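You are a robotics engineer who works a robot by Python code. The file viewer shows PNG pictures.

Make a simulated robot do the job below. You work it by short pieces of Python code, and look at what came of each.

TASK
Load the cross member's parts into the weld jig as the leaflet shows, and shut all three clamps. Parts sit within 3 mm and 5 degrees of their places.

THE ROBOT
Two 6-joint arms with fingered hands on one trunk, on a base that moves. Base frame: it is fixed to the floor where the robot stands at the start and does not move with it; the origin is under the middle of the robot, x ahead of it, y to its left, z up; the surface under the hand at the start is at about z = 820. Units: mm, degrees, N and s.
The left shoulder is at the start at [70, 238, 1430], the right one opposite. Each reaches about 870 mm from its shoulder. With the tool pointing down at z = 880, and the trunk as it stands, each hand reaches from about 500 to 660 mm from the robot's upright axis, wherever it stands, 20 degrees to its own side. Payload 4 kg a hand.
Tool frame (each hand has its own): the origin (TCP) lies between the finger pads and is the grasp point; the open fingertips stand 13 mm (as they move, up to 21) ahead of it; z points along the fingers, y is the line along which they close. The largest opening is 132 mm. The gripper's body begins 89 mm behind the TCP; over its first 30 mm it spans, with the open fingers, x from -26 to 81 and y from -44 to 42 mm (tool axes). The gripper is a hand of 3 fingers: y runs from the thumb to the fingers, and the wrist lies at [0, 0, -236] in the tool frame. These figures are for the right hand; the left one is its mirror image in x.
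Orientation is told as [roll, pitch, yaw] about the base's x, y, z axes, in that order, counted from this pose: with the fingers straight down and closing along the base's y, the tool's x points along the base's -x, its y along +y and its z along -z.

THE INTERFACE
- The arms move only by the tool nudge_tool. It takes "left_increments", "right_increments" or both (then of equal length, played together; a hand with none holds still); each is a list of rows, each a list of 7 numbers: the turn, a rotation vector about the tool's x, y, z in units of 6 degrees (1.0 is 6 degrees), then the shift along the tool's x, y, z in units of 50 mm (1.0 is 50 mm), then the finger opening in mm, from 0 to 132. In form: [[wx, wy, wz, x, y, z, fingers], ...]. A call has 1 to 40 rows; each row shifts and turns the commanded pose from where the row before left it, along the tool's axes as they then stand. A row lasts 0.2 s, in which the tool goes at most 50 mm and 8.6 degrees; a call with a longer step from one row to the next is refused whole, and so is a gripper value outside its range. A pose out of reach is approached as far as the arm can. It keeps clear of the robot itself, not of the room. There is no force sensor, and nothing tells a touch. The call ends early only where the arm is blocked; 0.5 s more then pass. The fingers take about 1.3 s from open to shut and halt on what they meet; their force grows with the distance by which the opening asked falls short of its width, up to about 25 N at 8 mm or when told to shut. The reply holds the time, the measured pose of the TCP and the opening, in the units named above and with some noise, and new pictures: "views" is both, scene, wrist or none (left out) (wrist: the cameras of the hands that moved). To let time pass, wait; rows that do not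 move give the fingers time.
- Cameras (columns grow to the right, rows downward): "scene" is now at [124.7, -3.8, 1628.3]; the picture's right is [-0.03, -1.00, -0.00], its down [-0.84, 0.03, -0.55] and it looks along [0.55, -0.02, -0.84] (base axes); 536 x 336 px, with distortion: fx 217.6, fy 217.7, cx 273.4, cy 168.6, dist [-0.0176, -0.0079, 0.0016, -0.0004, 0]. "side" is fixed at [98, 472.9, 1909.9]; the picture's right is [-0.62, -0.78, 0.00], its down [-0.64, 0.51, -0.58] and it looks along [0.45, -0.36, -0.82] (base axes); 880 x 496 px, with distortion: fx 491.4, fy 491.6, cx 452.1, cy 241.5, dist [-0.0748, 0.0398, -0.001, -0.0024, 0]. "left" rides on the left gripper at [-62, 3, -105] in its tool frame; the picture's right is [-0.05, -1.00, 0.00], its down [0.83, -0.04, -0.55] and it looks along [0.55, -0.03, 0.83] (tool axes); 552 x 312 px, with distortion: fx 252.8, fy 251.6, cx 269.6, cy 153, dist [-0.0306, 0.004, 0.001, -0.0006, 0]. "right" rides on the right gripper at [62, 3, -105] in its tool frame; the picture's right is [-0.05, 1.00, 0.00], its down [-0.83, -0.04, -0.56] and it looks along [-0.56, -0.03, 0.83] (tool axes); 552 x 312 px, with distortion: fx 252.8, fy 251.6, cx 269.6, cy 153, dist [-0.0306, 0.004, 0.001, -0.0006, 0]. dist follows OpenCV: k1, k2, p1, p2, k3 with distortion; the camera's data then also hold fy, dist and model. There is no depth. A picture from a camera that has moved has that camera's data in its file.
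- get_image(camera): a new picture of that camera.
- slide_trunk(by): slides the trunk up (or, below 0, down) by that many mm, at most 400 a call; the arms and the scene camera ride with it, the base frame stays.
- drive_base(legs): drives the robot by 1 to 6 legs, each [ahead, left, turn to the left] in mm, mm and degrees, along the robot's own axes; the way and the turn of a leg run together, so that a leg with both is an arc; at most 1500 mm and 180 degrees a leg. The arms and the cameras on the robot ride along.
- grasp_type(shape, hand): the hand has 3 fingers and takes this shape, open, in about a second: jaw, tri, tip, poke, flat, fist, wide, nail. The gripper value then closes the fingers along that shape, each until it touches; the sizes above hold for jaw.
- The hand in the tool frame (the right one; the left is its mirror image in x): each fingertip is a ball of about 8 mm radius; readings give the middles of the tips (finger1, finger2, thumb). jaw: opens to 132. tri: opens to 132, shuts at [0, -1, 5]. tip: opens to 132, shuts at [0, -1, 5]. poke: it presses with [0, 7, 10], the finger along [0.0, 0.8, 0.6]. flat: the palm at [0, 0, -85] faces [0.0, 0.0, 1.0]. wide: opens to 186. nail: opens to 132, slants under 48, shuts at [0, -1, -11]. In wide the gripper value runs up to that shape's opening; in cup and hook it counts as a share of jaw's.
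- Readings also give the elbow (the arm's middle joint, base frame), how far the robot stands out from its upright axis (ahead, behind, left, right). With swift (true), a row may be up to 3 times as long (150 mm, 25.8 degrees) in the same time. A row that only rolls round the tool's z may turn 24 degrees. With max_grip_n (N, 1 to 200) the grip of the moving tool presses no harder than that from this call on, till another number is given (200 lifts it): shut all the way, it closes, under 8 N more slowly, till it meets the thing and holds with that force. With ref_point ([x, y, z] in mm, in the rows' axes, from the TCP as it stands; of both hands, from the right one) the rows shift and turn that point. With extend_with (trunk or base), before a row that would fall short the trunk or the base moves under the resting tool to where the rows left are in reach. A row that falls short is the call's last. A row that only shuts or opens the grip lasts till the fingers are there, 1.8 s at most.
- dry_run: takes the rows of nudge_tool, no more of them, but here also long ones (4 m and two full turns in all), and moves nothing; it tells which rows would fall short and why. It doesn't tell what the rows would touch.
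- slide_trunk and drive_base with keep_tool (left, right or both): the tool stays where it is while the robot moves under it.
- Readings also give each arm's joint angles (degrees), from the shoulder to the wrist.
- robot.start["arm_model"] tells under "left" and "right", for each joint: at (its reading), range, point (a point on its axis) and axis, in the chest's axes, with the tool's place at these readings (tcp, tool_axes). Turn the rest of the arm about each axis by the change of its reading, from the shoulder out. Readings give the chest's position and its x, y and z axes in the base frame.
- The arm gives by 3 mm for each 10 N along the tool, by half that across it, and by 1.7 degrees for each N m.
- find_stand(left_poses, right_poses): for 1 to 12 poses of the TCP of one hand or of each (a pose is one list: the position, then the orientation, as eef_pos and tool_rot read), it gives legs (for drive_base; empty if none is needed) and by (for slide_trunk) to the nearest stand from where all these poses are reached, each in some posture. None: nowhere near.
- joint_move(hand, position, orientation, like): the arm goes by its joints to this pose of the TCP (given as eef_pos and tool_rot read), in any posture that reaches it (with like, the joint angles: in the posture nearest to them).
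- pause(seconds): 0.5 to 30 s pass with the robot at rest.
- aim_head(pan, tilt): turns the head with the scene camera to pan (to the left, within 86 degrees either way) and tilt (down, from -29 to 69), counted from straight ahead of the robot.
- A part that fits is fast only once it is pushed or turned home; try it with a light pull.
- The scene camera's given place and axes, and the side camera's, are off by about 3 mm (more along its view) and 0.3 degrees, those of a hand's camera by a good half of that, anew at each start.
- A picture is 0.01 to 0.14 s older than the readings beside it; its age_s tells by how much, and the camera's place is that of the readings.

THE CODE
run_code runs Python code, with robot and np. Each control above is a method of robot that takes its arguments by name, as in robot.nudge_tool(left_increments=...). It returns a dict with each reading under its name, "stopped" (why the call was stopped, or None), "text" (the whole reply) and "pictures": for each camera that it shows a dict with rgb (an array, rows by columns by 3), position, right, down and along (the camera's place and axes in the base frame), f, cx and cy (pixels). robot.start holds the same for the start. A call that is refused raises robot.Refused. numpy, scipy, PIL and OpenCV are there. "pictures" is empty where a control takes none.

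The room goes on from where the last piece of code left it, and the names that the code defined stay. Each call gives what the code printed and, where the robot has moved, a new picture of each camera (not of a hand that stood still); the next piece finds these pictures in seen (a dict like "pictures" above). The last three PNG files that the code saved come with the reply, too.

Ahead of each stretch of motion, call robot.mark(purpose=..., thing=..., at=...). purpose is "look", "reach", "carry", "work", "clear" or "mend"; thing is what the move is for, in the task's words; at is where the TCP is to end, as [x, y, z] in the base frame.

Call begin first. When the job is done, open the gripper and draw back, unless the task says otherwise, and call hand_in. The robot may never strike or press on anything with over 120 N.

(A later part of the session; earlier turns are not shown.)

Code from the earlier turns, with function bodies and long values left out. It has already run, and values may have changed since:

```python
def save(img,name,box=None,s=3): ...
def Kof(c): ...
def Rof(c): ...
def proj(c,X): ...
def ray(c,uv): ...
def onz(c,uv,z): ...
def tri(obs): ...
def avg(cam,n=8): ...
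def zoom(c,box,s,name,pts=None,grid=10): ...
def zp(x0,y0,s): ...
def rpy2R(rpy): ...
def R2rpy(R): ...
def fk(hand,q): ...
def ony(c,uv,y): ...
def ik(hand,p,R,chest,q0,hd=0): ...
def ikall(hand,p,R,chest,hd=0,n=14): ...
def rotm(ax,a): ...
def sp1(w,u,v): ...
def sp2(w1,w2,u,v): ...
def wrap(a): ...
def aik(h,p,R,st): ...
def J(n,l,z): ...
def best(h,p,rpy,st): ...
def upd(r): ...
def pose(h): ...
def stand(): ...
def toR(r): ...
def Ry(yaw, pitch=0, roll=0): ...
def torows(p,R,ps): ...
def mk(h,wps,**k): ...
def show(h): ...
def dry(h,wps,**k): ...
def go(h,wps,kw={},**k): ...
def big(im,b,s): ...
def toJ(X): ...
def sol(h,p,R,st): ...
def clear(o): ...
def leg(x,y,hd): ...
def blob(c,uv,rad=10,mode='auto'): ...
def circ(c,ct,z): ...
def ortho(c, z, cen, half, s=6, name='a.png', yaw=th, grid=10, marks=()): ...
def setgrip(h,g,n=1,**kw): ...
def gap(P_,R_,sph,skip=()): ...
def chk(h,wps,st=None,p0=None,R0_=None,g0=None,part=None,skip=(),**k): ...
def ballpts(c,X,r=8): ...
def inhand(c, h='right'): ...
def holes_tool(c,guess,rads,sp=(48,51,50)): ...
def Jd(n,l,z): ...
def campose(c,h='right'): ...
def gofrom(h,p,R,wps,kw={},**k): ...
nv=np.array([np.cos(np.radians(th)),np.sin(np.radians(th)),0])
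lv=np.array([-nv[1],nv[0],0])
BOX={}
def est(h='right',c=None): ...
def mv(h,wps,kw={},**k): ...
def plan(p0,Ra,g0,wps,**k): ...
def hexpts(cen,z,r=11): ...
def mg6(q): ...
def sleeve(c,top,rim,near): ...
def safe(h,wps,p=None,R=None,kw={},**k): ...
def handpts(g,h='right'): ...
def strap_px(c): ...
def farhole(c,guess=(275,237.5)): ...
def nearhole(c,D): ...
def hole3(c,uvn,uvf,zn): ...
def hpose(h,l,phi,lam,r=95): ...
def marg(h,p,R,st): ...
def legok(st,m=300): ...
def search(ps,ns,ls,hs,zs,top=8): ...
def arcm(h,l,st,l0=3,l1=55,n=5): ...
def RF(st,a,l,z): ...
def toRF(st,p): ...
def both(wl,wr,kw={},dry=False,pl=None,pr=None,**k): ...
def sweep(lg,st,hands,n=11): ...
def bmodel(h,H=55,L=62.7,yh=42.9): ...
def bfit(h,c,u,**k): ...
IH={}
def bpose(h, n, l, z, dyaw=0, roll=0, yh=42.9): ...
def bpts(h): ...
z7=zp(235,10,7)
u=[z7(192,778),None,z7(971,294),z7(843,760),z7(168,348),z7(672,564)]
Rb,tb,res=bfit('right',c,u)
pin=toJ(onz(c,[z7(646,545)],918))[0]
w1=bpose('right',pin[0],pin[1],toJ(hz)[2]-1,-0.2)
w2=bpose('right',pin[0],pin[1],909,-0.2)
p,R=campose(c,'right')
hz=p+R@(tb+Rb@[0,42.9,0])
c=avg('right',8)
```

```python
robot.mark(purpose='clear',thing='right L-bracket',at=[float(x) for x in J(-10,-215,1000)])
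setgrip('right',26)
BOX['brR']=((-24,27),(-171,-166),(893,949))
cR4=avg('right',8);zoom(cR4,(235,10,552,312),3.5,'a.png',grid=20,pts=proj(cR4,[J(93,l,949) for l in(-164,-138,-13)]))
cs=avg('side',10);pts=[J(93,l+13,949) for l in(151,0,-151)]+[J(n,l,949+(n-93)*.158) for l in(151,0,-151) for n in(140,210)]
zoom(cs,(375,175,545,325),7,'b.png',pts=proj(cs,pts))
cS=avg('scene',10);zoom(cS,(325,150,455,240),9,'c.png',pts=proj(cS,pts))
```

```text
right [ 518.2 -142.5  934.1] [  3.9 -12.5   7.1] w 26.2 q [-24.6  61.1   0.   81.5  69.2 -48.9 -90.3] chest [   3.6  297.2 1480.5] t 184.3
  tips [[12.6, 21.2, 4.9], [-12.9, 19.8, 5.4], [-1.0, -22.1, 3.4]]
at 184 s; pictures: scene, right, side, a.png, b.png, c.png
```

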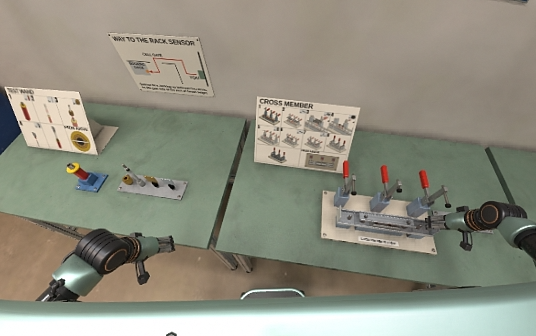

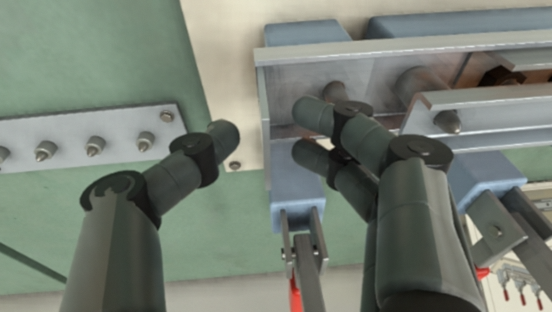

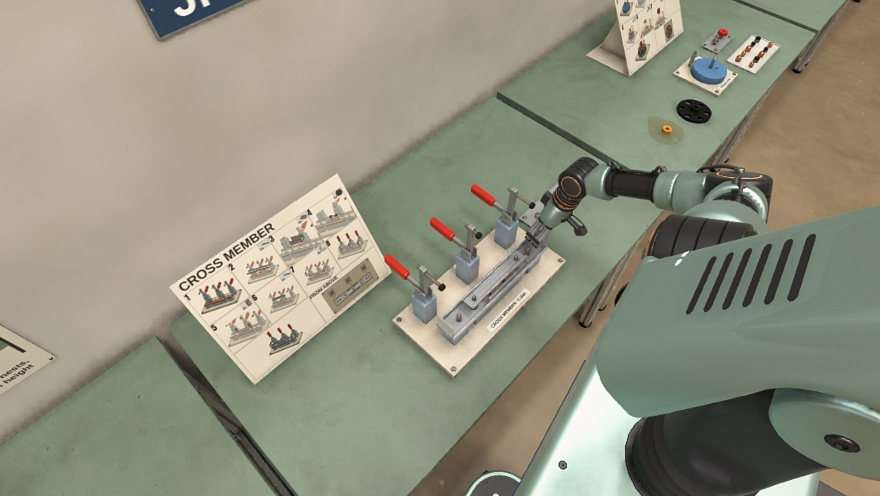

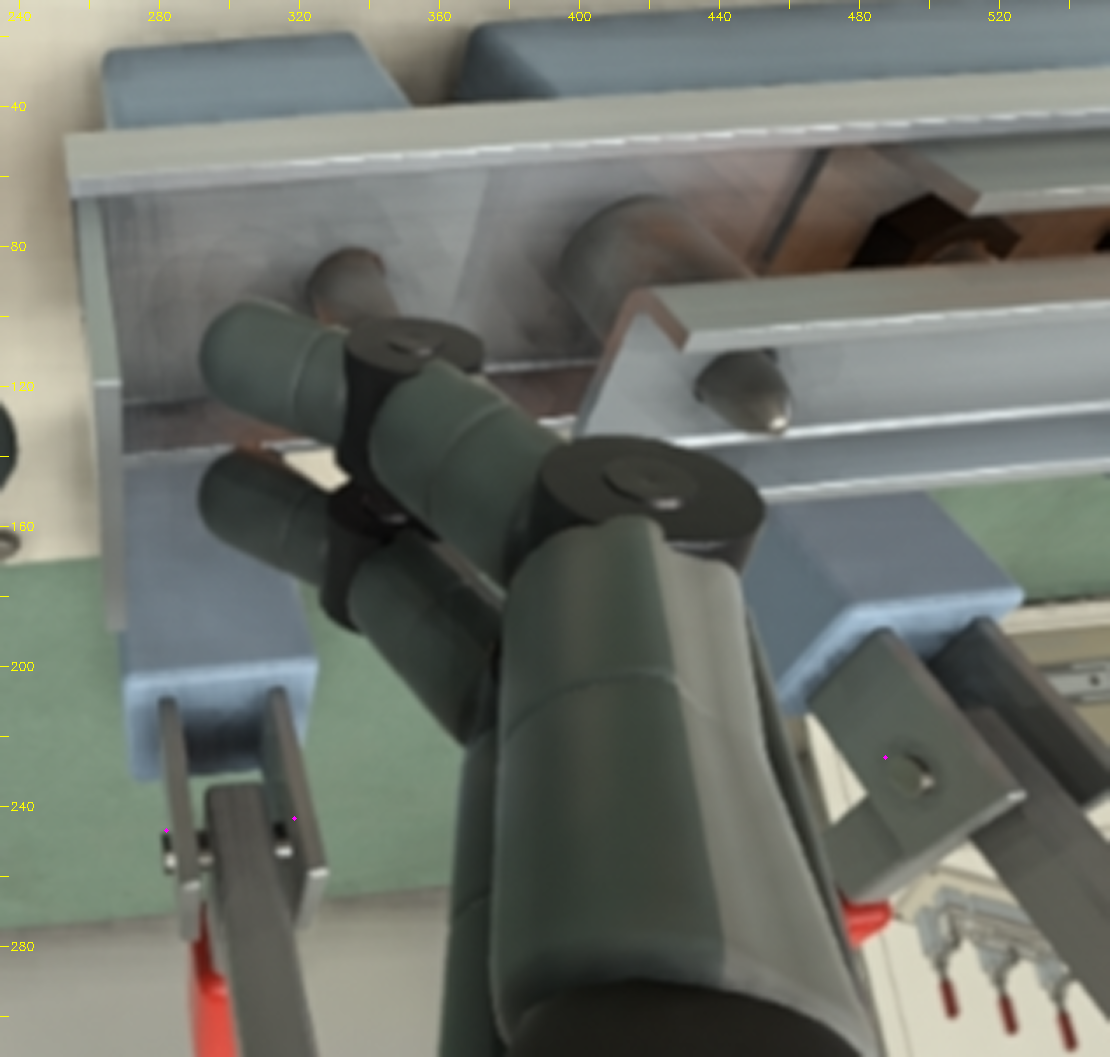

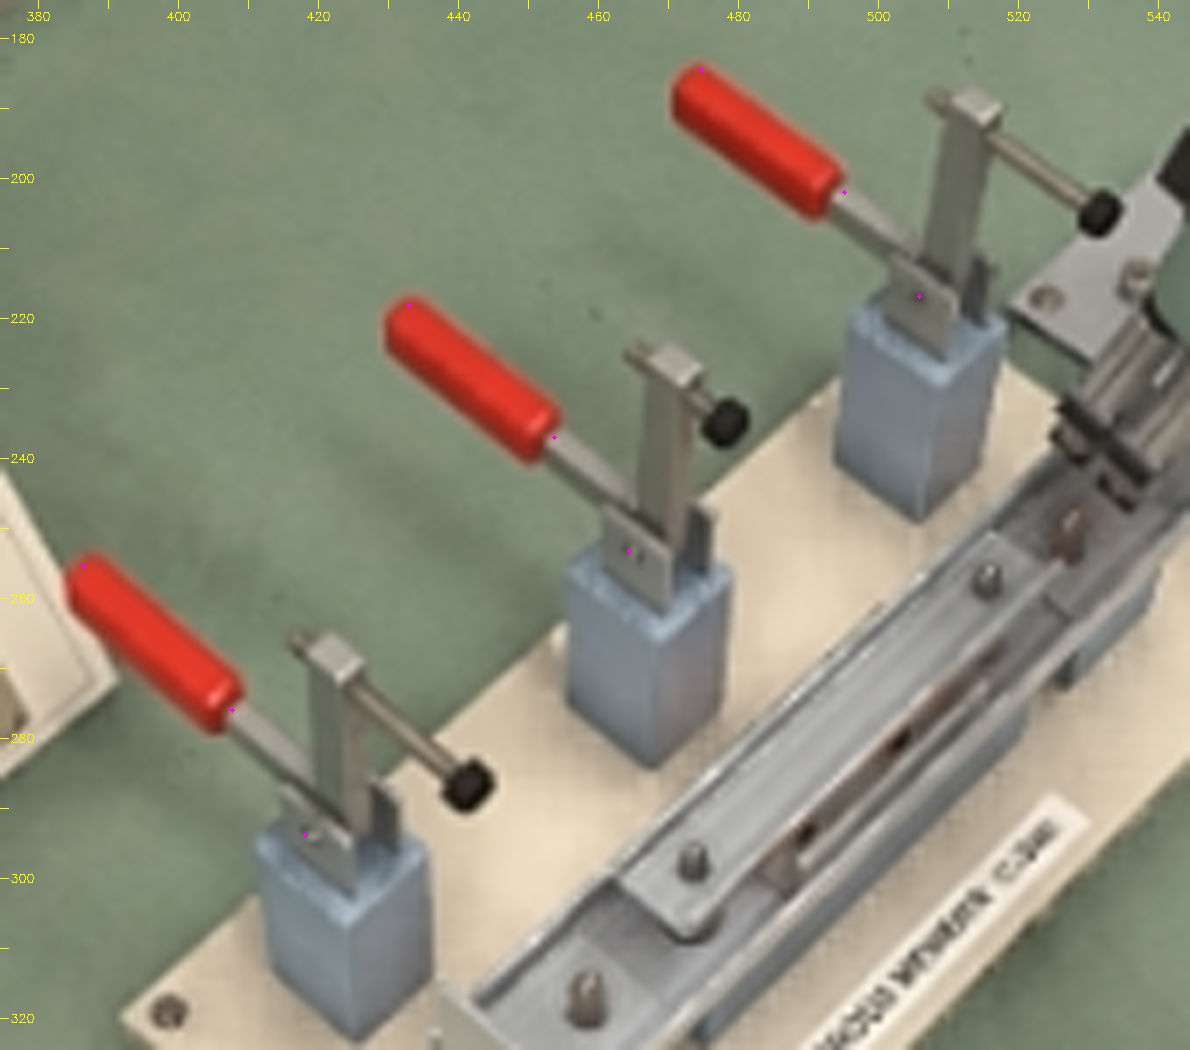

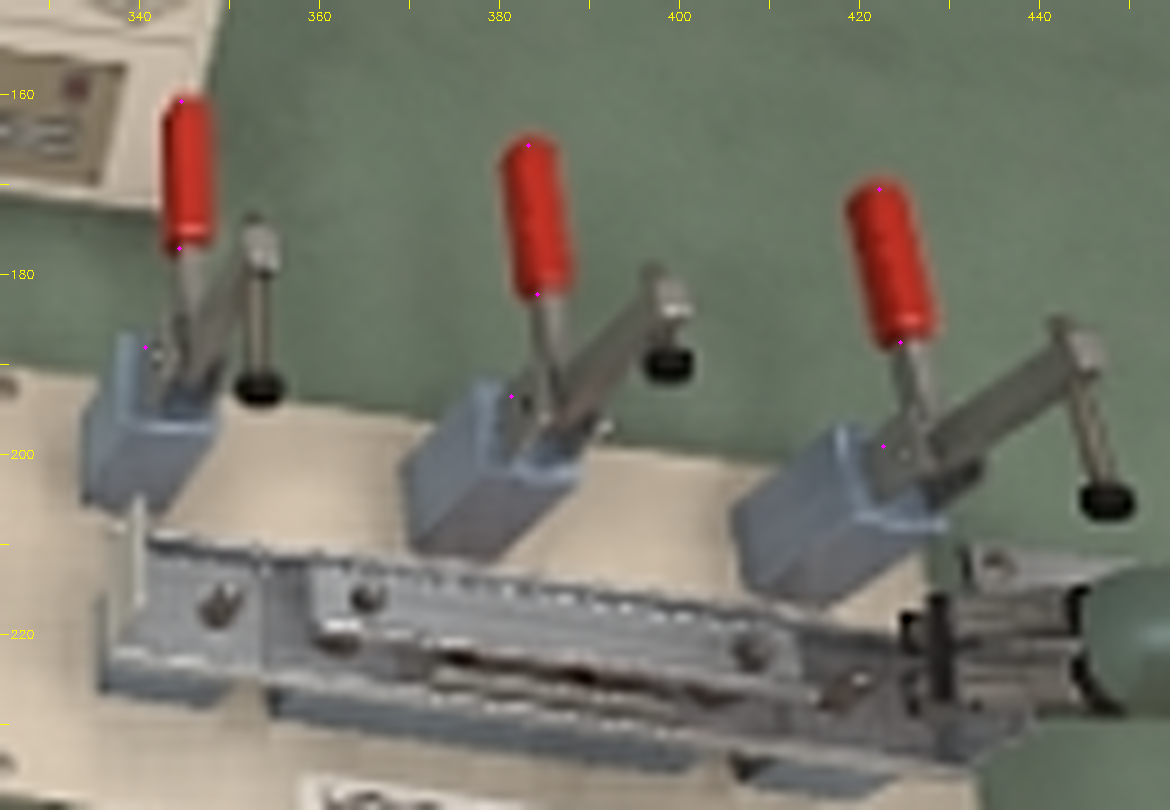

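```python
def onl(c,uv,l):
    d=ray(c,uv);t=(l-toJ(c['position'])[1])/(d@lv);return toJ(c['position']+d*t[:,None])
def onn(c,uv,n):
    d=ray(c,uv);t=(n-toJ(c['position'])[0])/(d@nv);return toJ(c['position']+d*t[:,None])
za=zp(235,10,3.5);zb=zp(375,175,7);zc=zp(325,150,9)
for l in(-13,-16,-19): print('mid bolt',onl(cR4,[za(912,775)],l))
for n in(86,90,94): print('bolt2',onn(cR4,[za(166,853),za(284,841),za(238,847)],n),'post top front',onn(cR4,[za(126,686),za(316,666)],n-22))
print('side bolt',[onl(cs,[zb(*u)],l+14) for u,l in(((313,837),151),((635,554),0),((922,297),-151))])
print('scene bolt',[onl(cS,[zc(*u)],l+14) for u,l in(((157,355),151),((527,404),0),((905,455),-151))])
for u,v in(((313,837),(157,355)),((635,554),(527,404)),((922,297),(905,455))): print(toJ(tri([(cs,zb(*u)),(cS,zc(*v))])[0]))
print('handle mid',[onl(cs,[zb(*u)],l) for u,l in(((153,643),151),((471,379),0),((757,141),-151))])
print('handle ends',onl(cs,[zb(405,315),zb(540,432)],0),'pad',onl(cs,[zb(725,423)],0),onl(cs,[zb(468,787)],151),'arm top',onl(cs,[zb(675,362)],0))
print('pins side',toJ(onz(cs,[zb(694,858),zb(987,573)],939)))
```

```text
mid bolt [[ 89.96 -13.   954.51]]
mid bolt [[ 86.73 -16.   955.81]]
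mid bolt [[ 83.5  -19.   957.11]]
bolt2 [[  86.   -164.83  956.37]
 [  86.   -142.31  956.23]
 [  86.   -151.16  956.53]] post top front [[  64.   -169.69  932.79]
 [  64.   -133.32  932.16]]
bolt2 [[  90.   -164.68  954.76]
 [  90.   -141.61  954.62]
 [  90.   -150.67  954.92]] post top front [[  68.   -169.65  930.29]
 [  68.   -132.27  929.64]]
bolt2 [[  94.   -164.53  953.15]
 [  94.   -140.92  953.01]
 [  94.   -150.19  953.32]] post top front [[  72.   -169.61  927.78]
 [  72.   -131.23  927.12]]
side bolt [array([[ 87.8 , 165.  , 955.61]]), array([[ 89.41,  14.  , 952.31]]), array([[  91.1 , -137.  ,  951.56]])]
scene bolt [array([[ 78.36, 165.  , 969.6 ]]), array([[ 82.01,  14.  , 963.66]]), array([[  82.46, -137.  ,  962.51]])]
[ 98.21 156.31 933.71]
[ 99.38   1.13 931.72]
[ 100.98 -155.55  929.67]
handle mid [array([[178.04, 151.  , 955.43]]), array([[180.38,   0.  , 952.3 ]]), array([[ 182.04, -151.  ,  950.82]])]
handle ends [[212.57  -0.   959.77]
 [147.11   0.   952.8 ]] pad [[  66.22   -0.   1035.16]] [[  30.71  151.   1038.3 ]] arm top [[  88.09    0.   1046.88]]
pins side [[  1.58  79.91 939.  ]
 [  3.85 -69.82 939.  ]]
at 184 s; pictures: none, as the robot has not moved
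```

```python
PV=np.array([88.,955.])
def hp(l,phi,lam,r=98,dt=0):
    # pose with the fingertips' middles on the handle's axis at radius r
    R=Ry(7.6,-lam);a=np.radians(phi)
    return J(PV[0]+r*np.cos(a)+dt*np.sin(a),l,PV[1]+r*np.sin(a)-dt*np.cos(a))-4.5*R[:,2],R
for i in range(3): b=BOX['arm%d'%i];BOX['arm%d'%i]=((76,100),b[1],(945,1057));b=BOX['pad%d'%i];BOX['pad%d'%i]=((b[0][0],108),b[1],(1028,1052));b=BOX['cheek%d'%i];BOX['cheek%d'%i]=((72,104),b[1],(920,970))
pg,Rg=hp(-151,5,8,dt=1.5);print(toJ(pg))
p,R=est('right')
wp=[(p+Jd(-10,-2,44),None,44,24),(J(15,-243,995),Ry(7.6,-14,-2),None),(J(140,-243,1015),Ry(7.6,-14),None),(pg+Jd(-4,0,48),Ry(7.6,-10),None),(pg+Jd(-2,0,30),Rg,None,20)]
chk('right',wp,blend=30)
for phi in range(5,96,10):
    P_,R_=hp(-151,phi,8+(phi-5)*.79);o=sol('right',P_,R_,stand());print(phi,o[0].round(),round(min(mg6(o[0]),o[1])),gap(P_,R_,handpts(20),('handle2','pad2','arm2')))
```

```text
[ 185.13 -151.    966.5 ]
[  -1. -168.  944.] (41, 162) (14, 'pin-125') 
[  -5. -169.  964.] (34, 182) (20, 'pad2') 
[  -3. -184.  981.] (28, 199) (14, 'pad2') 
[   7. -216.  989.] (30, 211) (9, 'pad2') 
[  33. -242.  998.] (44, 220) (26, 'pad2') 
[  72. -243. 1004.] (54, 219) (27, 'pad2') 
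[ 111. -243. 1010.] (47, 214) (27, 'pad2') 
[ 145. -228. 1015.] (40, 209) (16, 'pad2') 
[ 162. -193. 1015.] (40, 202) (19, 'handle2') 
[ 175. -164. 1015.] (38, 201) (20, 'handle2') 
[ 182. -151. 1005.] (37, 196) (19, 'handle2') 
[ 183. -151.  997.] (33, 190) (13, 'handle2') 
5 [  38.   36.    0.   32.   31.  -70. -111.] 22 (60, 'cheek2')
15 [  23.   41.    0.   53.   41.  -68. -103.] 43 (59, 'cheek2')
25 [ 11.  46.   0.  66.  48. -61. -97.] 54 (58, 'cheek2')
35 [ -0.  52.   0.  76.  53. -50. -90.] 65 (57, 'cheek2')
45 [-12.  58.   0.  83.  54. -35. -82.] 54 (56, 'cheek2')
55 [-23.  63.   0.  89.  44. -20. -65.] 43 (57, 'cheek2')
65 [-32.  66.   0.  92.  -5. -11. -13.] 34 (59, 'cheek2')
75 [-38.  65.   0.  92. -65. -15.  45.] 28 (61, 'cheek2')
85 [-40.  61.   0.  91. -91. -23.  66.] 26 (63, 'cheek2')
95 [ -39.   54.    0.   87. -109.  -30.   79.] 27 (51, 'brR')
at 184 s; pictures: none, as the robot has not moved
```

```python
st=stand()
for l in(-151,0,151):
  for la,lb in((8,45),(10,52),(12,60),(12,68)):
    out=[]
    for phi in(5,22,39,56,73,90):
        P_,R_=hp(l,phi,la+(lb-la)*(phi-5)/85);o=sol('right',P_,R_,st)
        out.append('--' if o is None else '%d/%d,%d,%d,%d(%d)'%(o[0][0],o[0][1],o[0][4],o[0][5],o[0][6],min(mg6(o[0]),o[1])))
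    print(l,la,lb,' '.join(out))
  print(gap(*hp(l,5,12),handpts(44),('handle',)))
```

```text
-151 8 45 37/35,31,-70,-110(22) 21/41,41,-70,-101(44) 7/49,50,-63,-93(51) -9/60,57,-48,-82(56) -32/78,51,-23,-55(33) --
-151 10 52 33/36,33,-69,-109(27) 17/43,43,-67,-100(47) 3/51,52,-57,-91(57) -14/62,56,-39,-78(51) -37/79,28,-15,-31(28) --
-151 12 60 30/37,35,-68,-107(31) 14/44,46,-63,-98(51) -1/52,53,-50,-89(64) -19/63,52,-30,-72(46) -39/76,-5,-13,-1(26) -52/79,-61,-26,56(13)
-151 12 68 30/37,35,-68,-107(31) 12/44,46,-61,-98(53) -4/53,53,-44,-87(61) -22/63,46,-22,-66(43) -38/70,-34,-13,21(27) -44/65,-80,-24,61(21)
(-7, 'arm2')
0 8 45 26/24,21,-81,-91(33) 17/27,25,-80,-85(34) 8/32,28,-75,-79(39) -2/38,29,-67,-70(42) -14/46,26,-56,-59(33) -26/52,14,-45,-43(27)
0 10 52 24/24,22,-79,-90(35) 14/28,25,-77,-84(37) 4/33,28,-70,-77(44) -6/39,27,-60,-68(40) -18/46,19,-48,-54(32) -30/49,1,-38,-35(27)
0 12 60 22/25,22,-78,-89(36) 12/29,26,-73,-83(41) 1/34,27,-64,-75(49) -10/40,23,-53,-64(39) -22/44,10,-40,-48(32) -32/44,-15,-30,-25(30)
0 12 68 22/25,22,-78,-89(36) 10/29,26,-71,-82(43) -1/34,26,-60,-73(48) -13/40,18,-46,-61(38) -24/42,-1,-32,-41(33) -33/39,-38,-23,-9(32)
(-7, 'arm1')
151 8 45 27/6,4,-85,-82(29) 20/7,4,-85,-80(29) 12/7,3,-83,-79(30) 4/6,1,-80,-78(29) -4/6,-1,-73,-76(29) -14/4,-5,-62,-76(23)
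151 10 52 26/6,4,-83,-81(29) 18/6,3,-82,-80(29) 10/6,2,-79,-78(29) 1/6,0,-73,-77(29) -8/5,-4,-64,-76(28) -18/2,-9,-50,-74(23)
151 12 60 24/6,4,-82,-81(29) 15/6,3,-79,-80(29) 6/6,0,-74,-78(29) -2/5,-2,-65,-76(28) -12/4,-7,-53,-74(26) -22/1,-14,-37,-70(21)
151 12 68 24/6,4,-82,-81(29) 14/6,2,-78,-79(29) 4/6,0,-70,-77(29) -5/5,-4,-58,-75(28) -15/3,-11,-42,-72(24) -24/0,-25,-23,-61(19)
(-7, 'arm0')
at 184 s; pictures: none, as the robot has not moved
```

```python
def hp(l,phi,lam,r=100,dt=0,psi=0):
    a=np.radians(phi);ax=Jd(np.cos(a),0,np.sin(a));R=rotm(ax,np.radians(psi))@Ry(7.6,-lam)
    return J(PV[0]+r*np.cos(a)+dt*np.sin(a),l,PV[1]+r*np.sin(a)-dt*np.cos(a))-4.5*R[:,2],R
def tab(l,la,lb,psi,r=100):
    out=[]
    for phi in(5,22,39,56,73,82,90):
        P_,R_=hp(l,phi,la+(lb-la)*(phi-5)/85,r,psi=psi);o=sol('right',P_,R_,st)
        out.append('--' if o is None else '%d/%d,%d,%d(%d)'%(o[0][0],o[0][1],o[0][4],o[0][5],min(mg6(o[0]),o[1])))
    print(l,la,lb,psi,' '.join(out),gap(*hp(l,5,la,r,psi=psi),handpts(44),('handle',)))
for psi in(0,-8,-14):
    for la,lb in((0,60),(3,60),(3,68)): tab(-151,la,lb,psi)
for psi in(0,-8):
    for la,lb in((0,60),(3,60)): tab(0,la,lb,psi)
for psi in(0,6):
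    for la,lb in((0,60),(3,60)): tab(151,la,lb,psi)
```

```text
-151 0 60 0 -- 26/40,38,-73(41) 6/50,50,-61(53) -15/62,56,-38(50) -40/79,3,-13(25) -53/86,-49,-23(12) -53/81,-61,-27(12) (16, 'arm2')
-151 3 60 0 -- 23/41,40,-71(43) 4/50,51,-58(56) -16/63,55,-36(49) -40/78,0,-13(25) -52/85,-48,-22(13) -53/81,-61,-27(12) (10, 'arm2')
-151 3 68 0 -- 21/41,41,-70(44) 1/52,52,-53(61) -20/64,51,-28(45) -39/73,-27,-13(26) -44/71,-62,-20(21) -45/66,-79,-25(20) (10, 'arm2')
-151 0 60 -8 -- 24/37,27,-74(40) 6/47,37,-64(50) -13/59,38,-45(52) -34/72,8,-26(31) -44/76,-22,-27(21) -47/74,-41,-30(18) (18, 'pad2')
-151 3 60 -8 43/31,16,-70(16) 21/38,29,-72(42) 4/47,37,-62(52) -14/59,37,-43(51) -34/72,6,-26(31) -43/76,-22,-27(22) -47/74,-41,-30(18) (12, 'arm2')
-151 3 68 -8 43/31,16,-70(16) 19/39,30,-71(43) 1/48,37,-57(57) -18/60,31,-36(47) -35/67,-12,-24(30) -40/66,-39,-26(25) -42/62,-59,-29(23) (12, 'arm2')
-151 0 60 -14 48/28,5,-69(9) 23/35,19,-75(39) 6/44,27,-67(47) -10/54,28,-52(50) -29/66,8,-36(36) -38/69,-12,-33(27) -43/68,-30,-34(22) (22, 'pad2')
-151 3 60 -14 39/30,9,-72(23) 20/36,20,-73(41) 5/44,27,-65(49) -11/55,27,-50(50) -30/66,6,-36(35) -38/69,-13,-33(27) -43/68,-30,-34(22) (18, 'pad2')
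-151 3 68 -14 39/30,9,-72(23) 19/36,21,-72(42) 2/45,26,-61(53) -15/55,21,-44(49) -31/62,-8,-33(34) -37/61,-30,-32(28) -39/58,-48,-33(26) (18, 'pad2')
0 0 60 0 36/22,17,-84(30) 21/26,24,-83(31) 7/32,28,-74(40) -6/40,26,-60(40) -21/45,13,-43(32) -27/46,0,-35(30) -32/45,-15,-30(29) (16, 'arm1')
0 3 60 0 32/22,19,-83(31) 18/27,25,-81(33) 6/33,28,-72(42) -7/40,26,-58(40) -21/45,13,-42(32) -27/46,0,-35(30) -32/45,-15,-30(29) (10, 'arm1')
0 0 60 -8 35/18,7,-85(29) 21/22,12,-85(29) 8/27,15,-78(36) -4/33,13,-67(39) -17/37,3,-52(30) -24/38,-6,-45(28) -29/37,-18,-38(28) (18, 'pad1')
0 3 60 -8 32/19,8,-84(30) 19/23,12,-83(31) 7/27,14,-76(38) -5/33,12,-65(38) -18/37,2,-52(30) -24/37,-6,-44(28) -29/37,-18,-38(28) (12, 'arm1')
151 0 60 0 36/6,5,-88(26) 23/7,4,-88(26) 12/7,2,-82(30) 0/6,0,-72(29) -11/4,-6,-57(27) -17/3,-10,-47(24) -22/1,-14,-37(21) (16, 'arm0')
151 3 60 0 33/6,5,-87(27) 21/7,4,-86(28) 11/7,2,-80(30) 0/6,-1,-71(29) -11/4,-6,-56(27) -17/3,-10,-47(24) -22/1,-14,-37(21) (10, 'arm0')
151 0 60 6 35/9,13,-87(27) 23/10,13,-86(28) 11/11,12,-81(33) 0/11,9,-70(34) -11/10,3,-55(28) -17/9,0,-45(26) -22/8,-4,-35(25) (16, 'arm0')
151 3 60 6 32/9,13,-86(28) 21/10,13,-85(29) 10/11,12,-79(34) 0/11,9,-69(34) -12/10,3,-54(28) -18/9,0,-45(26) -22/8,-4,-35(25) (10, 'arm0')
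at 184 s; pictures: none, as the robot has not moved
```

```python
tab(-151,4,64,-12,98)
pg,Rg=hp(-151,5,4,98,1.5,-12);hv=pg-30*Rg[:,2];print(toJ(pg),toJ(hv),R2rpy(Rg))
p,R=est('right')
wp=[(p+Jd(-12,-3,44),None,44,24),(J(0,-250,995),Ry(7.6,-14,-2),None),(J(150,-250,1016),Ry(7.6,-12,2),None),(hv+Jd(0,-6,20),Rg,None),(hv,None,None,20)]
chk('right',wp,blend=30)
```

```text
-151 4 64 -12 37/31,13,-72(25) 18/37,24,-71(43) 2/46,30,-61(53) -15/56,26,-44(50) -32/65,-1,-31(33) -38/66,-24,-30(27) -42/64,-42,-31(23) (14, 'arm2')
[ 185.45 -150.06  966.44] [ 183.42 -143.83  995.71] [-11.98  -4.02   7.39]
[  -1. -168.  944.] (41, 162) (14, 'pin-125') 
[  -6. -170.  964.] (34, 182) (20, 'brR') 
[  -8. -185.  981.] (24, 201) (18, 'pad2') 
[  -4. -217.  988.] (21, 215) (19, 'pad2') 
[  15. -248.  997.] (35, 226) (33, 'pad2') 
[  54. -250. 1003.] (55, 222) (34, 'pad2') 
[  93. -250. 1008.] (49, 217) (33, 'pad2') 
[ 131. -249. 1013.] (39, 215) (31, 'pad2') 
[ 159. -224. 1016.] (37, 207) (24, 'pad2') 
[ 171. -187. 1016.] (36, 204) (17, 'handle2') 
[ 180. -159. 1016.] (33, 210) (18, 'handle2') 
[ 183. -146. 1004.] (34, 205) (17, 'handle2') 
[ 183. -144.  996.] (35, 199) (13, 'handle2')
at 184 s; pictures: none, as the robot has not moved
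```

```python
robot.mark(purpose='reach',thing='right clamp handle',at=[float(x) for x in pg])
safe('right',wp,p,R,blend=30)
c=avg('right',8);cH=c
P=[J(88+r*np.cos(np.radians(5)),-151,955+r*np.sin(np.radians(5))) for r in(0,55,98,122)]
zoom(c,(130,0,430,260),4,'a.png',grid=20,pts=proj(c,P))
cs=avg('side',6);zoom(cs,(430,130,590,290),6,'b.png')
```

```text
DRY 13 right hand would fall short: row 4 (row 4: the arm can't take that pose from this posture; short by 24.0 mm and 1.0 degrees; another posture of the arm reaches the last pose; with extend_with the robot looks for a place from which the rows are in reach)
right fingertips at the last pose, as now bent (base frame): [[681.0, -76.0, 986.0], [705.0, -74.0, 988.0], [698.0, -116.0, 997.0]]
at 184 s; pictures: scene, side, a.png, b.png
```

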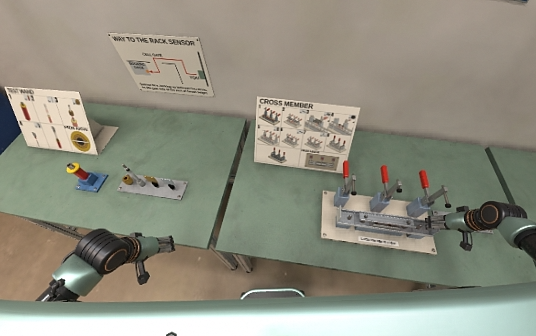

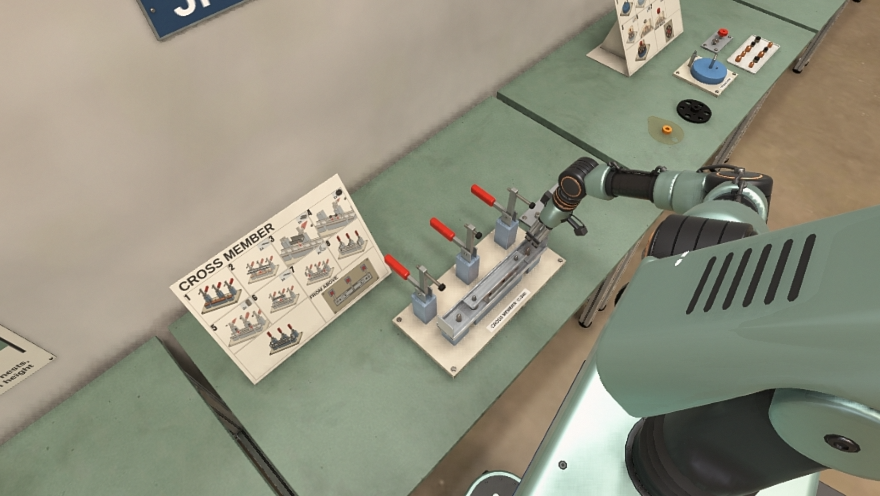

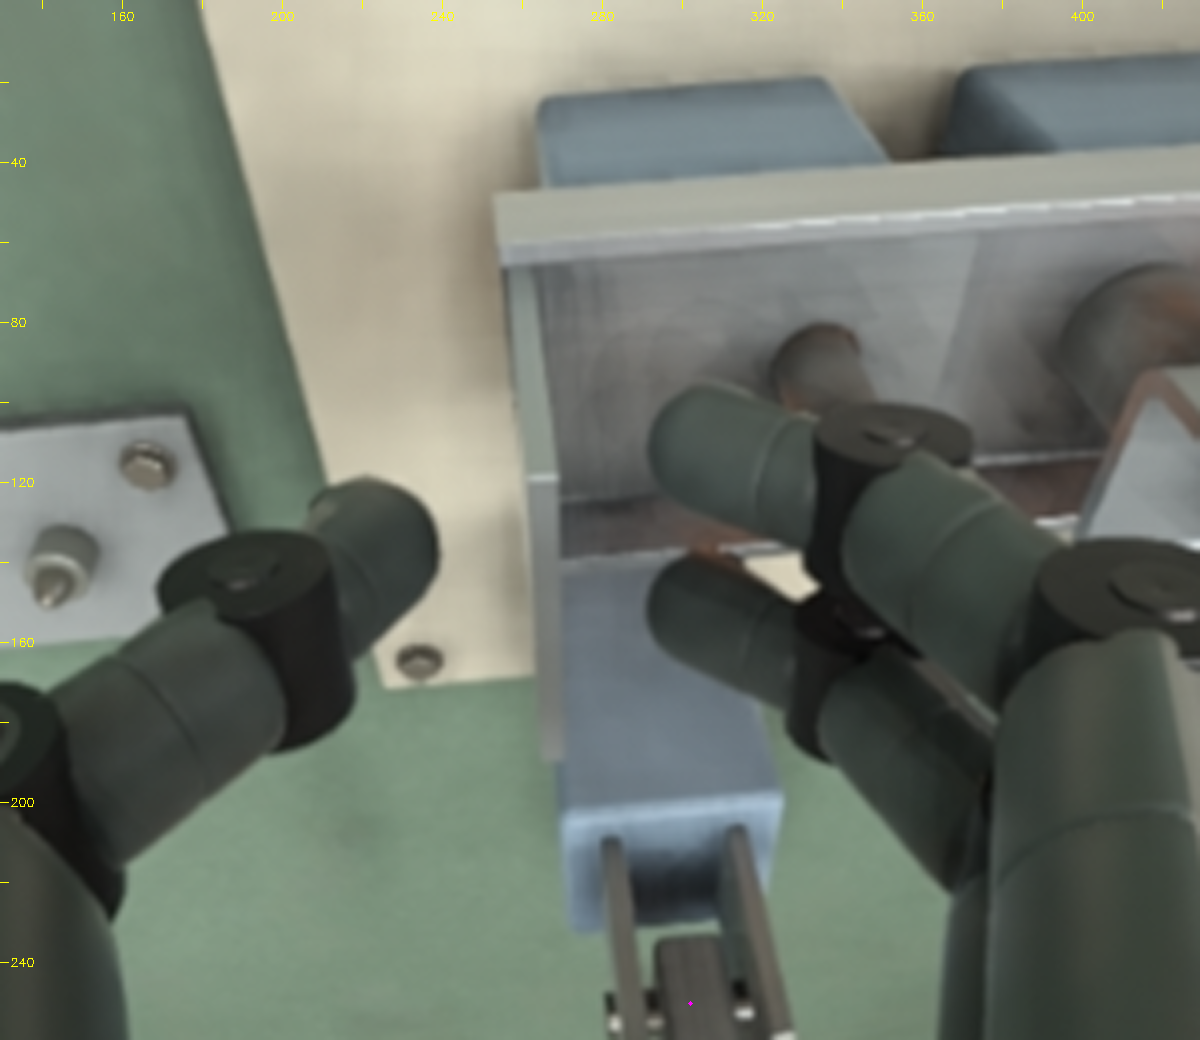

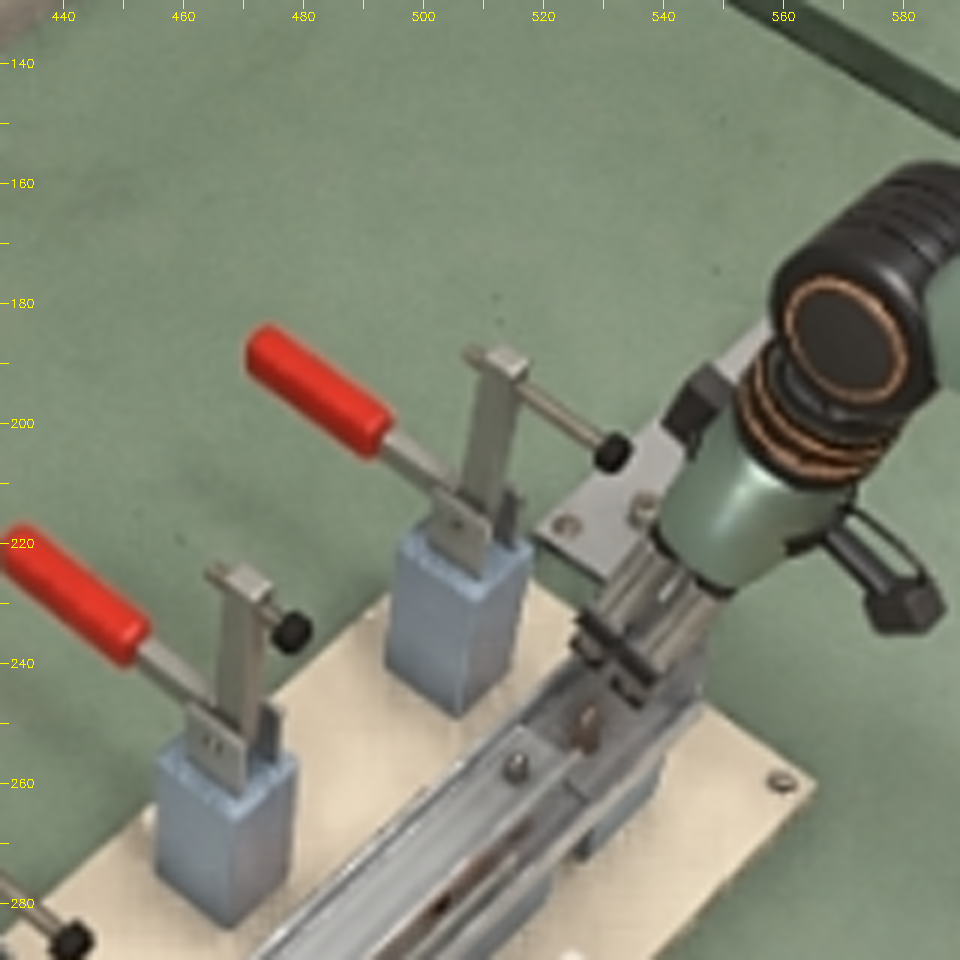

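```python
wp=[(p+Jd(-8,-2,40),Ry(7.4,-12,-2),44,24),(J(8,-240,982),Ry(7.6,-7,0),None),(J(150,-245,1008),Ry(7.6,-9,2),None),(hv+Jd(0,-6,18),Rg,None),(hv,None,None,20)]
chk('right',wp,blend=30)
print([sol('right',P_,R_,stand())[0][[0,1,4,5]].round().tolist() for P_,R_,g in plan(p,R,26,wp,blend=30)])
print(robot.dry_run(right_increments=torows(p,R,plan(p,R,26,wp,blend=30)))['text'])
```

```text
[  -0. -168.  944.] (41, 162) (14, 'pin-125') 
[  -4. -170.  965.] (35, 181) (19, 'pad2') 
[  -2. -191.  977.] (35, 192) (10, 'pad2') 
[   8. -226.  981.] (45, 200) (11, 'pad2') 
[  42. -241.  988.] (49, 205) (24, 'pad2') 
[  81. -243.  995.] (44, 203) (25, 'pad2') 
[ 120. -244. 1003.] (37, 205) (26, 'pad2') 
[ 154. -228. 1009.] (31, 204) (23, 'pad2') 
[ 169. -191. 1011.] (37, 201) (13, 'handle2') 
[ 179. -162. 1013.] (33, 207) (15, 'handle2') 
[ 183. -147. 1004.] (34, 205) (17, 'handle2') 
[ 183. -144.  996.] (35, 199) (13, 'handle2') 
[[-25.0, 62.0, 69.0, -50.0], [-31.0, 69.0, 72.0, -46.0], [-31.0, 72.0, 76.0, -47.0], [-21.0, 68.0, 75.0, -57.0], [-6.0, 61.0, 66.0, -66.0], [7.0, 55.0, 57.0, -71.0], [21.0, 50.0, 48.0, -73.0], [31.0, 45.0, 37.0, -74.0], [31.0, 40.0, 28.0, -78.0], [33.0, 36.0, 20.0, -82.0], [34.0, 33.0, 16.0, -81.0], [34.0, 33.0, 15.0, -80.0]]
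every row is in reach
right fingertips at the last pose, as now bent (base frame): [[681.0, -76.0, 986.0], [705.0, -74.0, 988.0], [698.0, -116.0, 997.0]]
at 184 s; pictures: scene, side
```

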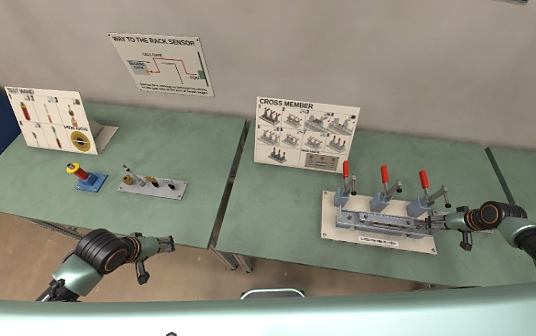

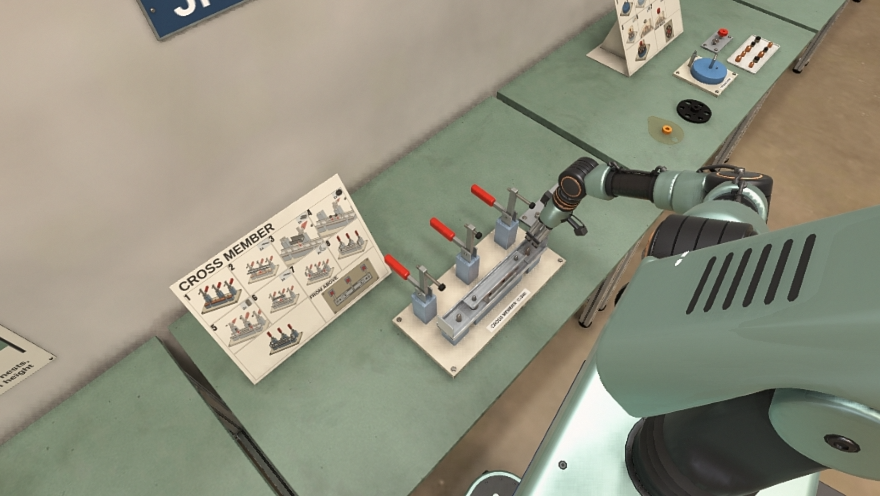

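```python
wp=[(p+Jd(-9,-2,40),Ry(7.4,-12,-2),None,24),(J(3,-246,982),Ry(7.6,-8,0),None),(J(155,-246,1012),Ry(7.6,-9,2),44),(hv+Jd(0,-6,20),Rg,None),(hv,None,None,20)]
robot.mark(purpose='reach',thing='right clamp handle',at=[float(x) for x in pg])
if safe('right',wp,p,R,blend=28,v=36):
    c=avg('right',8);cH=c
    P=[J(88+r*np.cos(np.radians(5)),-151,955+r*np.sin(np.radians(5))) for r in(0,55,98,122)]
    zoom(c,(130,0,430,260),4,'a.png',grid=20,pts=proj(c,P))
    cs=avg('side',6);zoom(cs,(430,130,590,290),6,'b.png')
```

```text
right [694.7 -92.6 995.5] [-11.9  -4.    7.7] w 42.7 q [ 31.1  33.6   0.   51.3  17.2 -81.6 -98.3] chest [   4.2  299.  1479.2] t 187.3
  rows 13 J [ 182.97 -141.25  995.5 ] aim [ 183.42 -143.83  995.71]
at 187 s; pictures: scene, right, side, a.png, b.png
```

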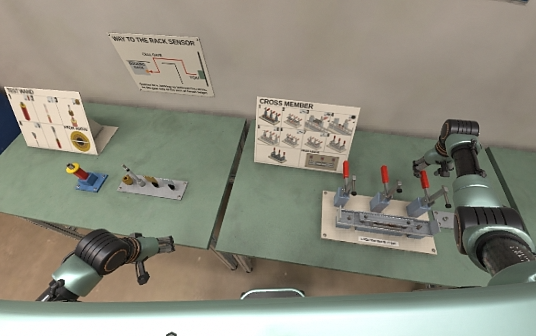

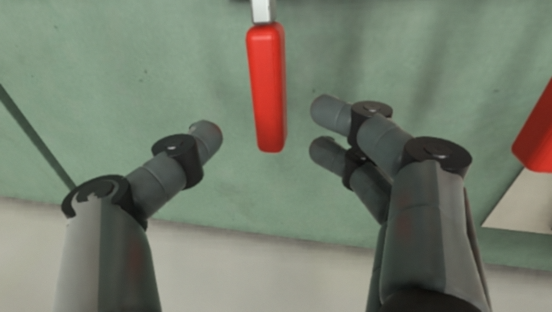

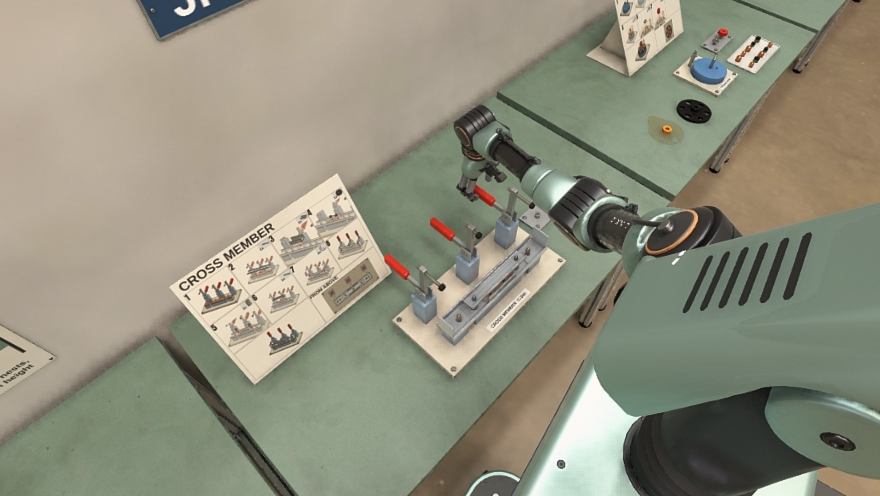

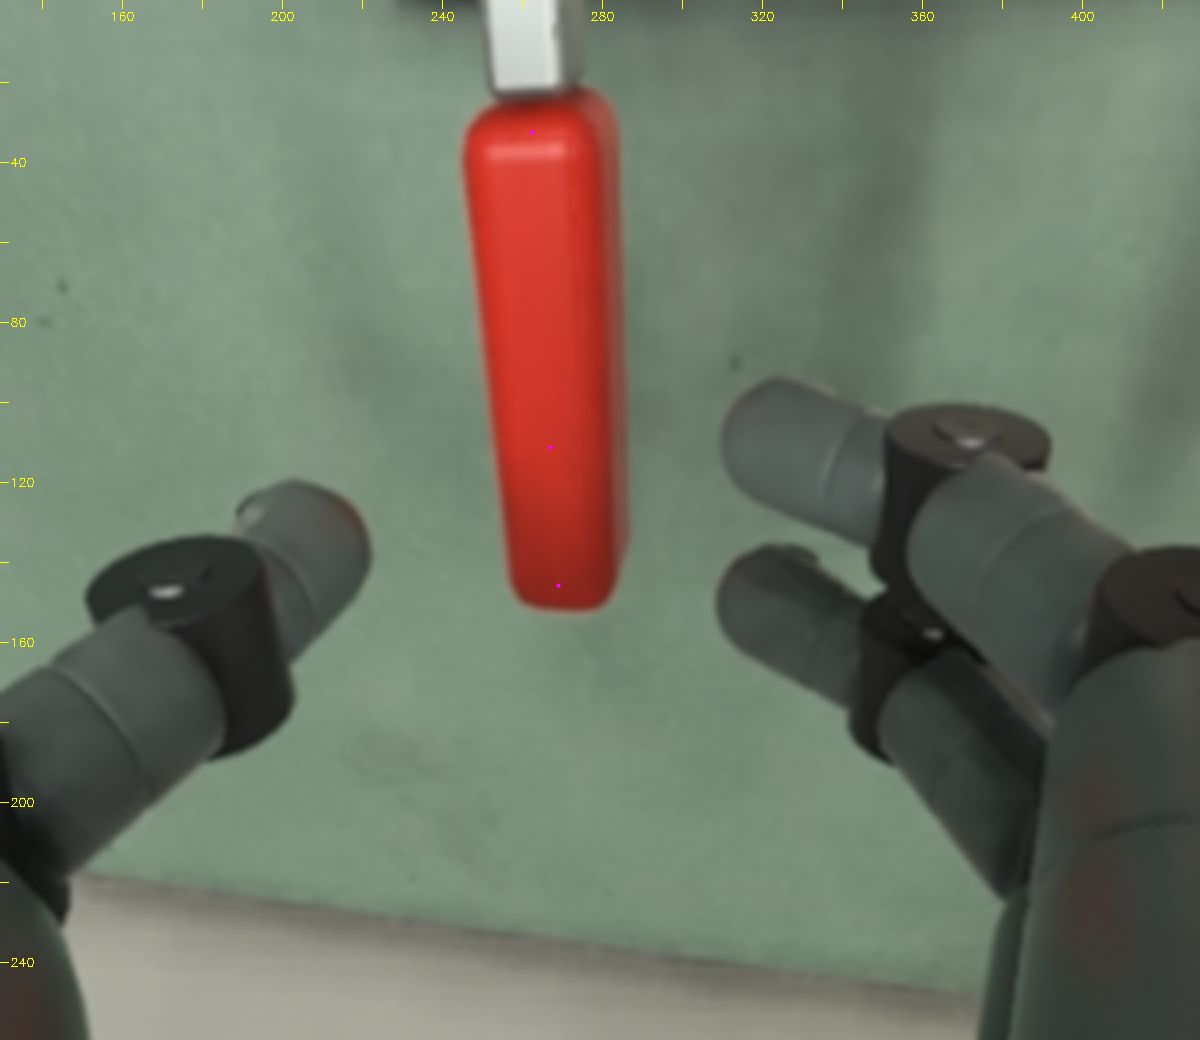

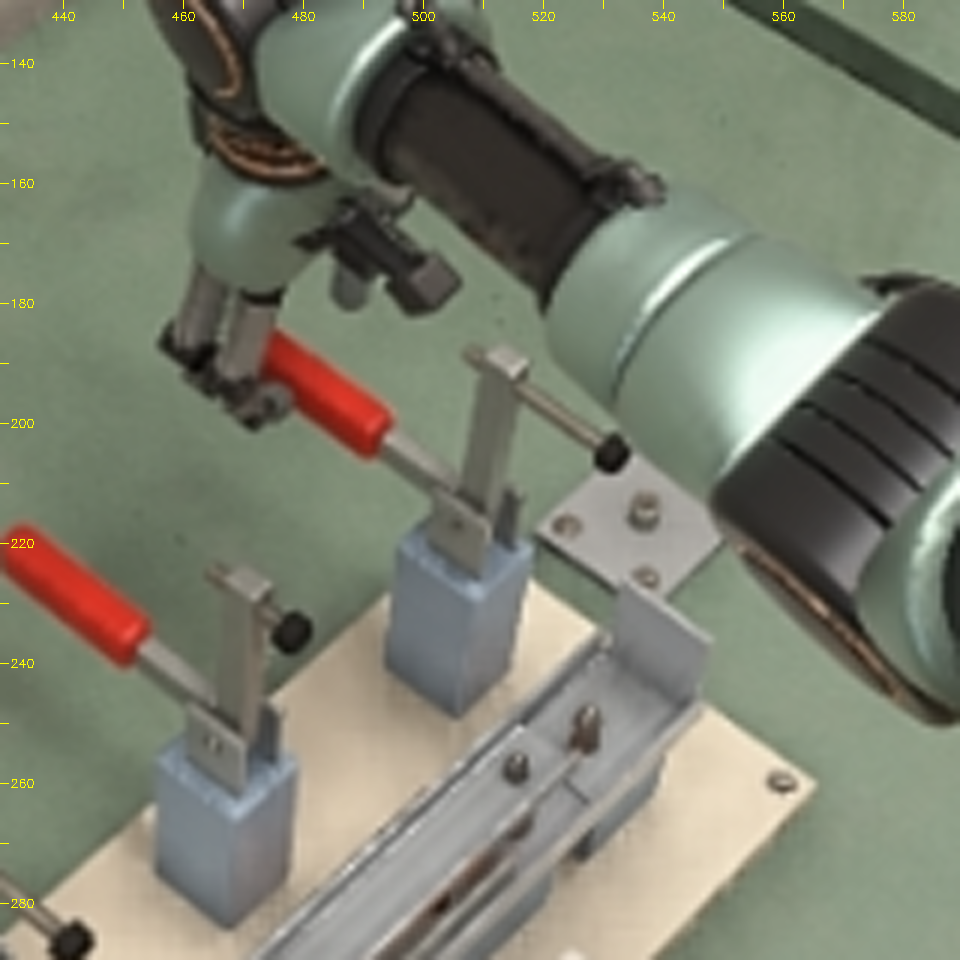

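```python
p,R=campose(c,'right');LH=-149.8
pg,Rg=hp(LH,5,4,96,1.5,-12)
safe('right',[(pg,Rg,None,14)],p,R)
c=avg('right',8);cH2=c
P=[J(88+r*np.cos(np.radians(5)),LH,955+r*np.sin(np.radians(5))) for r in(0,55,98,122)]
zoom(c,(130,0,430,260),4,'a.png',grid=20,pts=proj(c,P))
cs=avg('side',6);zoom(cs,(430,130,590,290),6,'b.png')
```

```text
right [695.2 -99.9 967.8] [-11.9  -4.1   7.3] w 42.7 q [ 34.   32.2   0.   42.1  15.5 -75.2 -99.9] chest [   4.4  299.4 1479.2] t 188.4
  rows 3 J [ 182.5  -148.55  967.8 ] aim [ 183.46 -148.86  966.26]
at 188 s; pictures: scene, right, side, a.png, b.png
```

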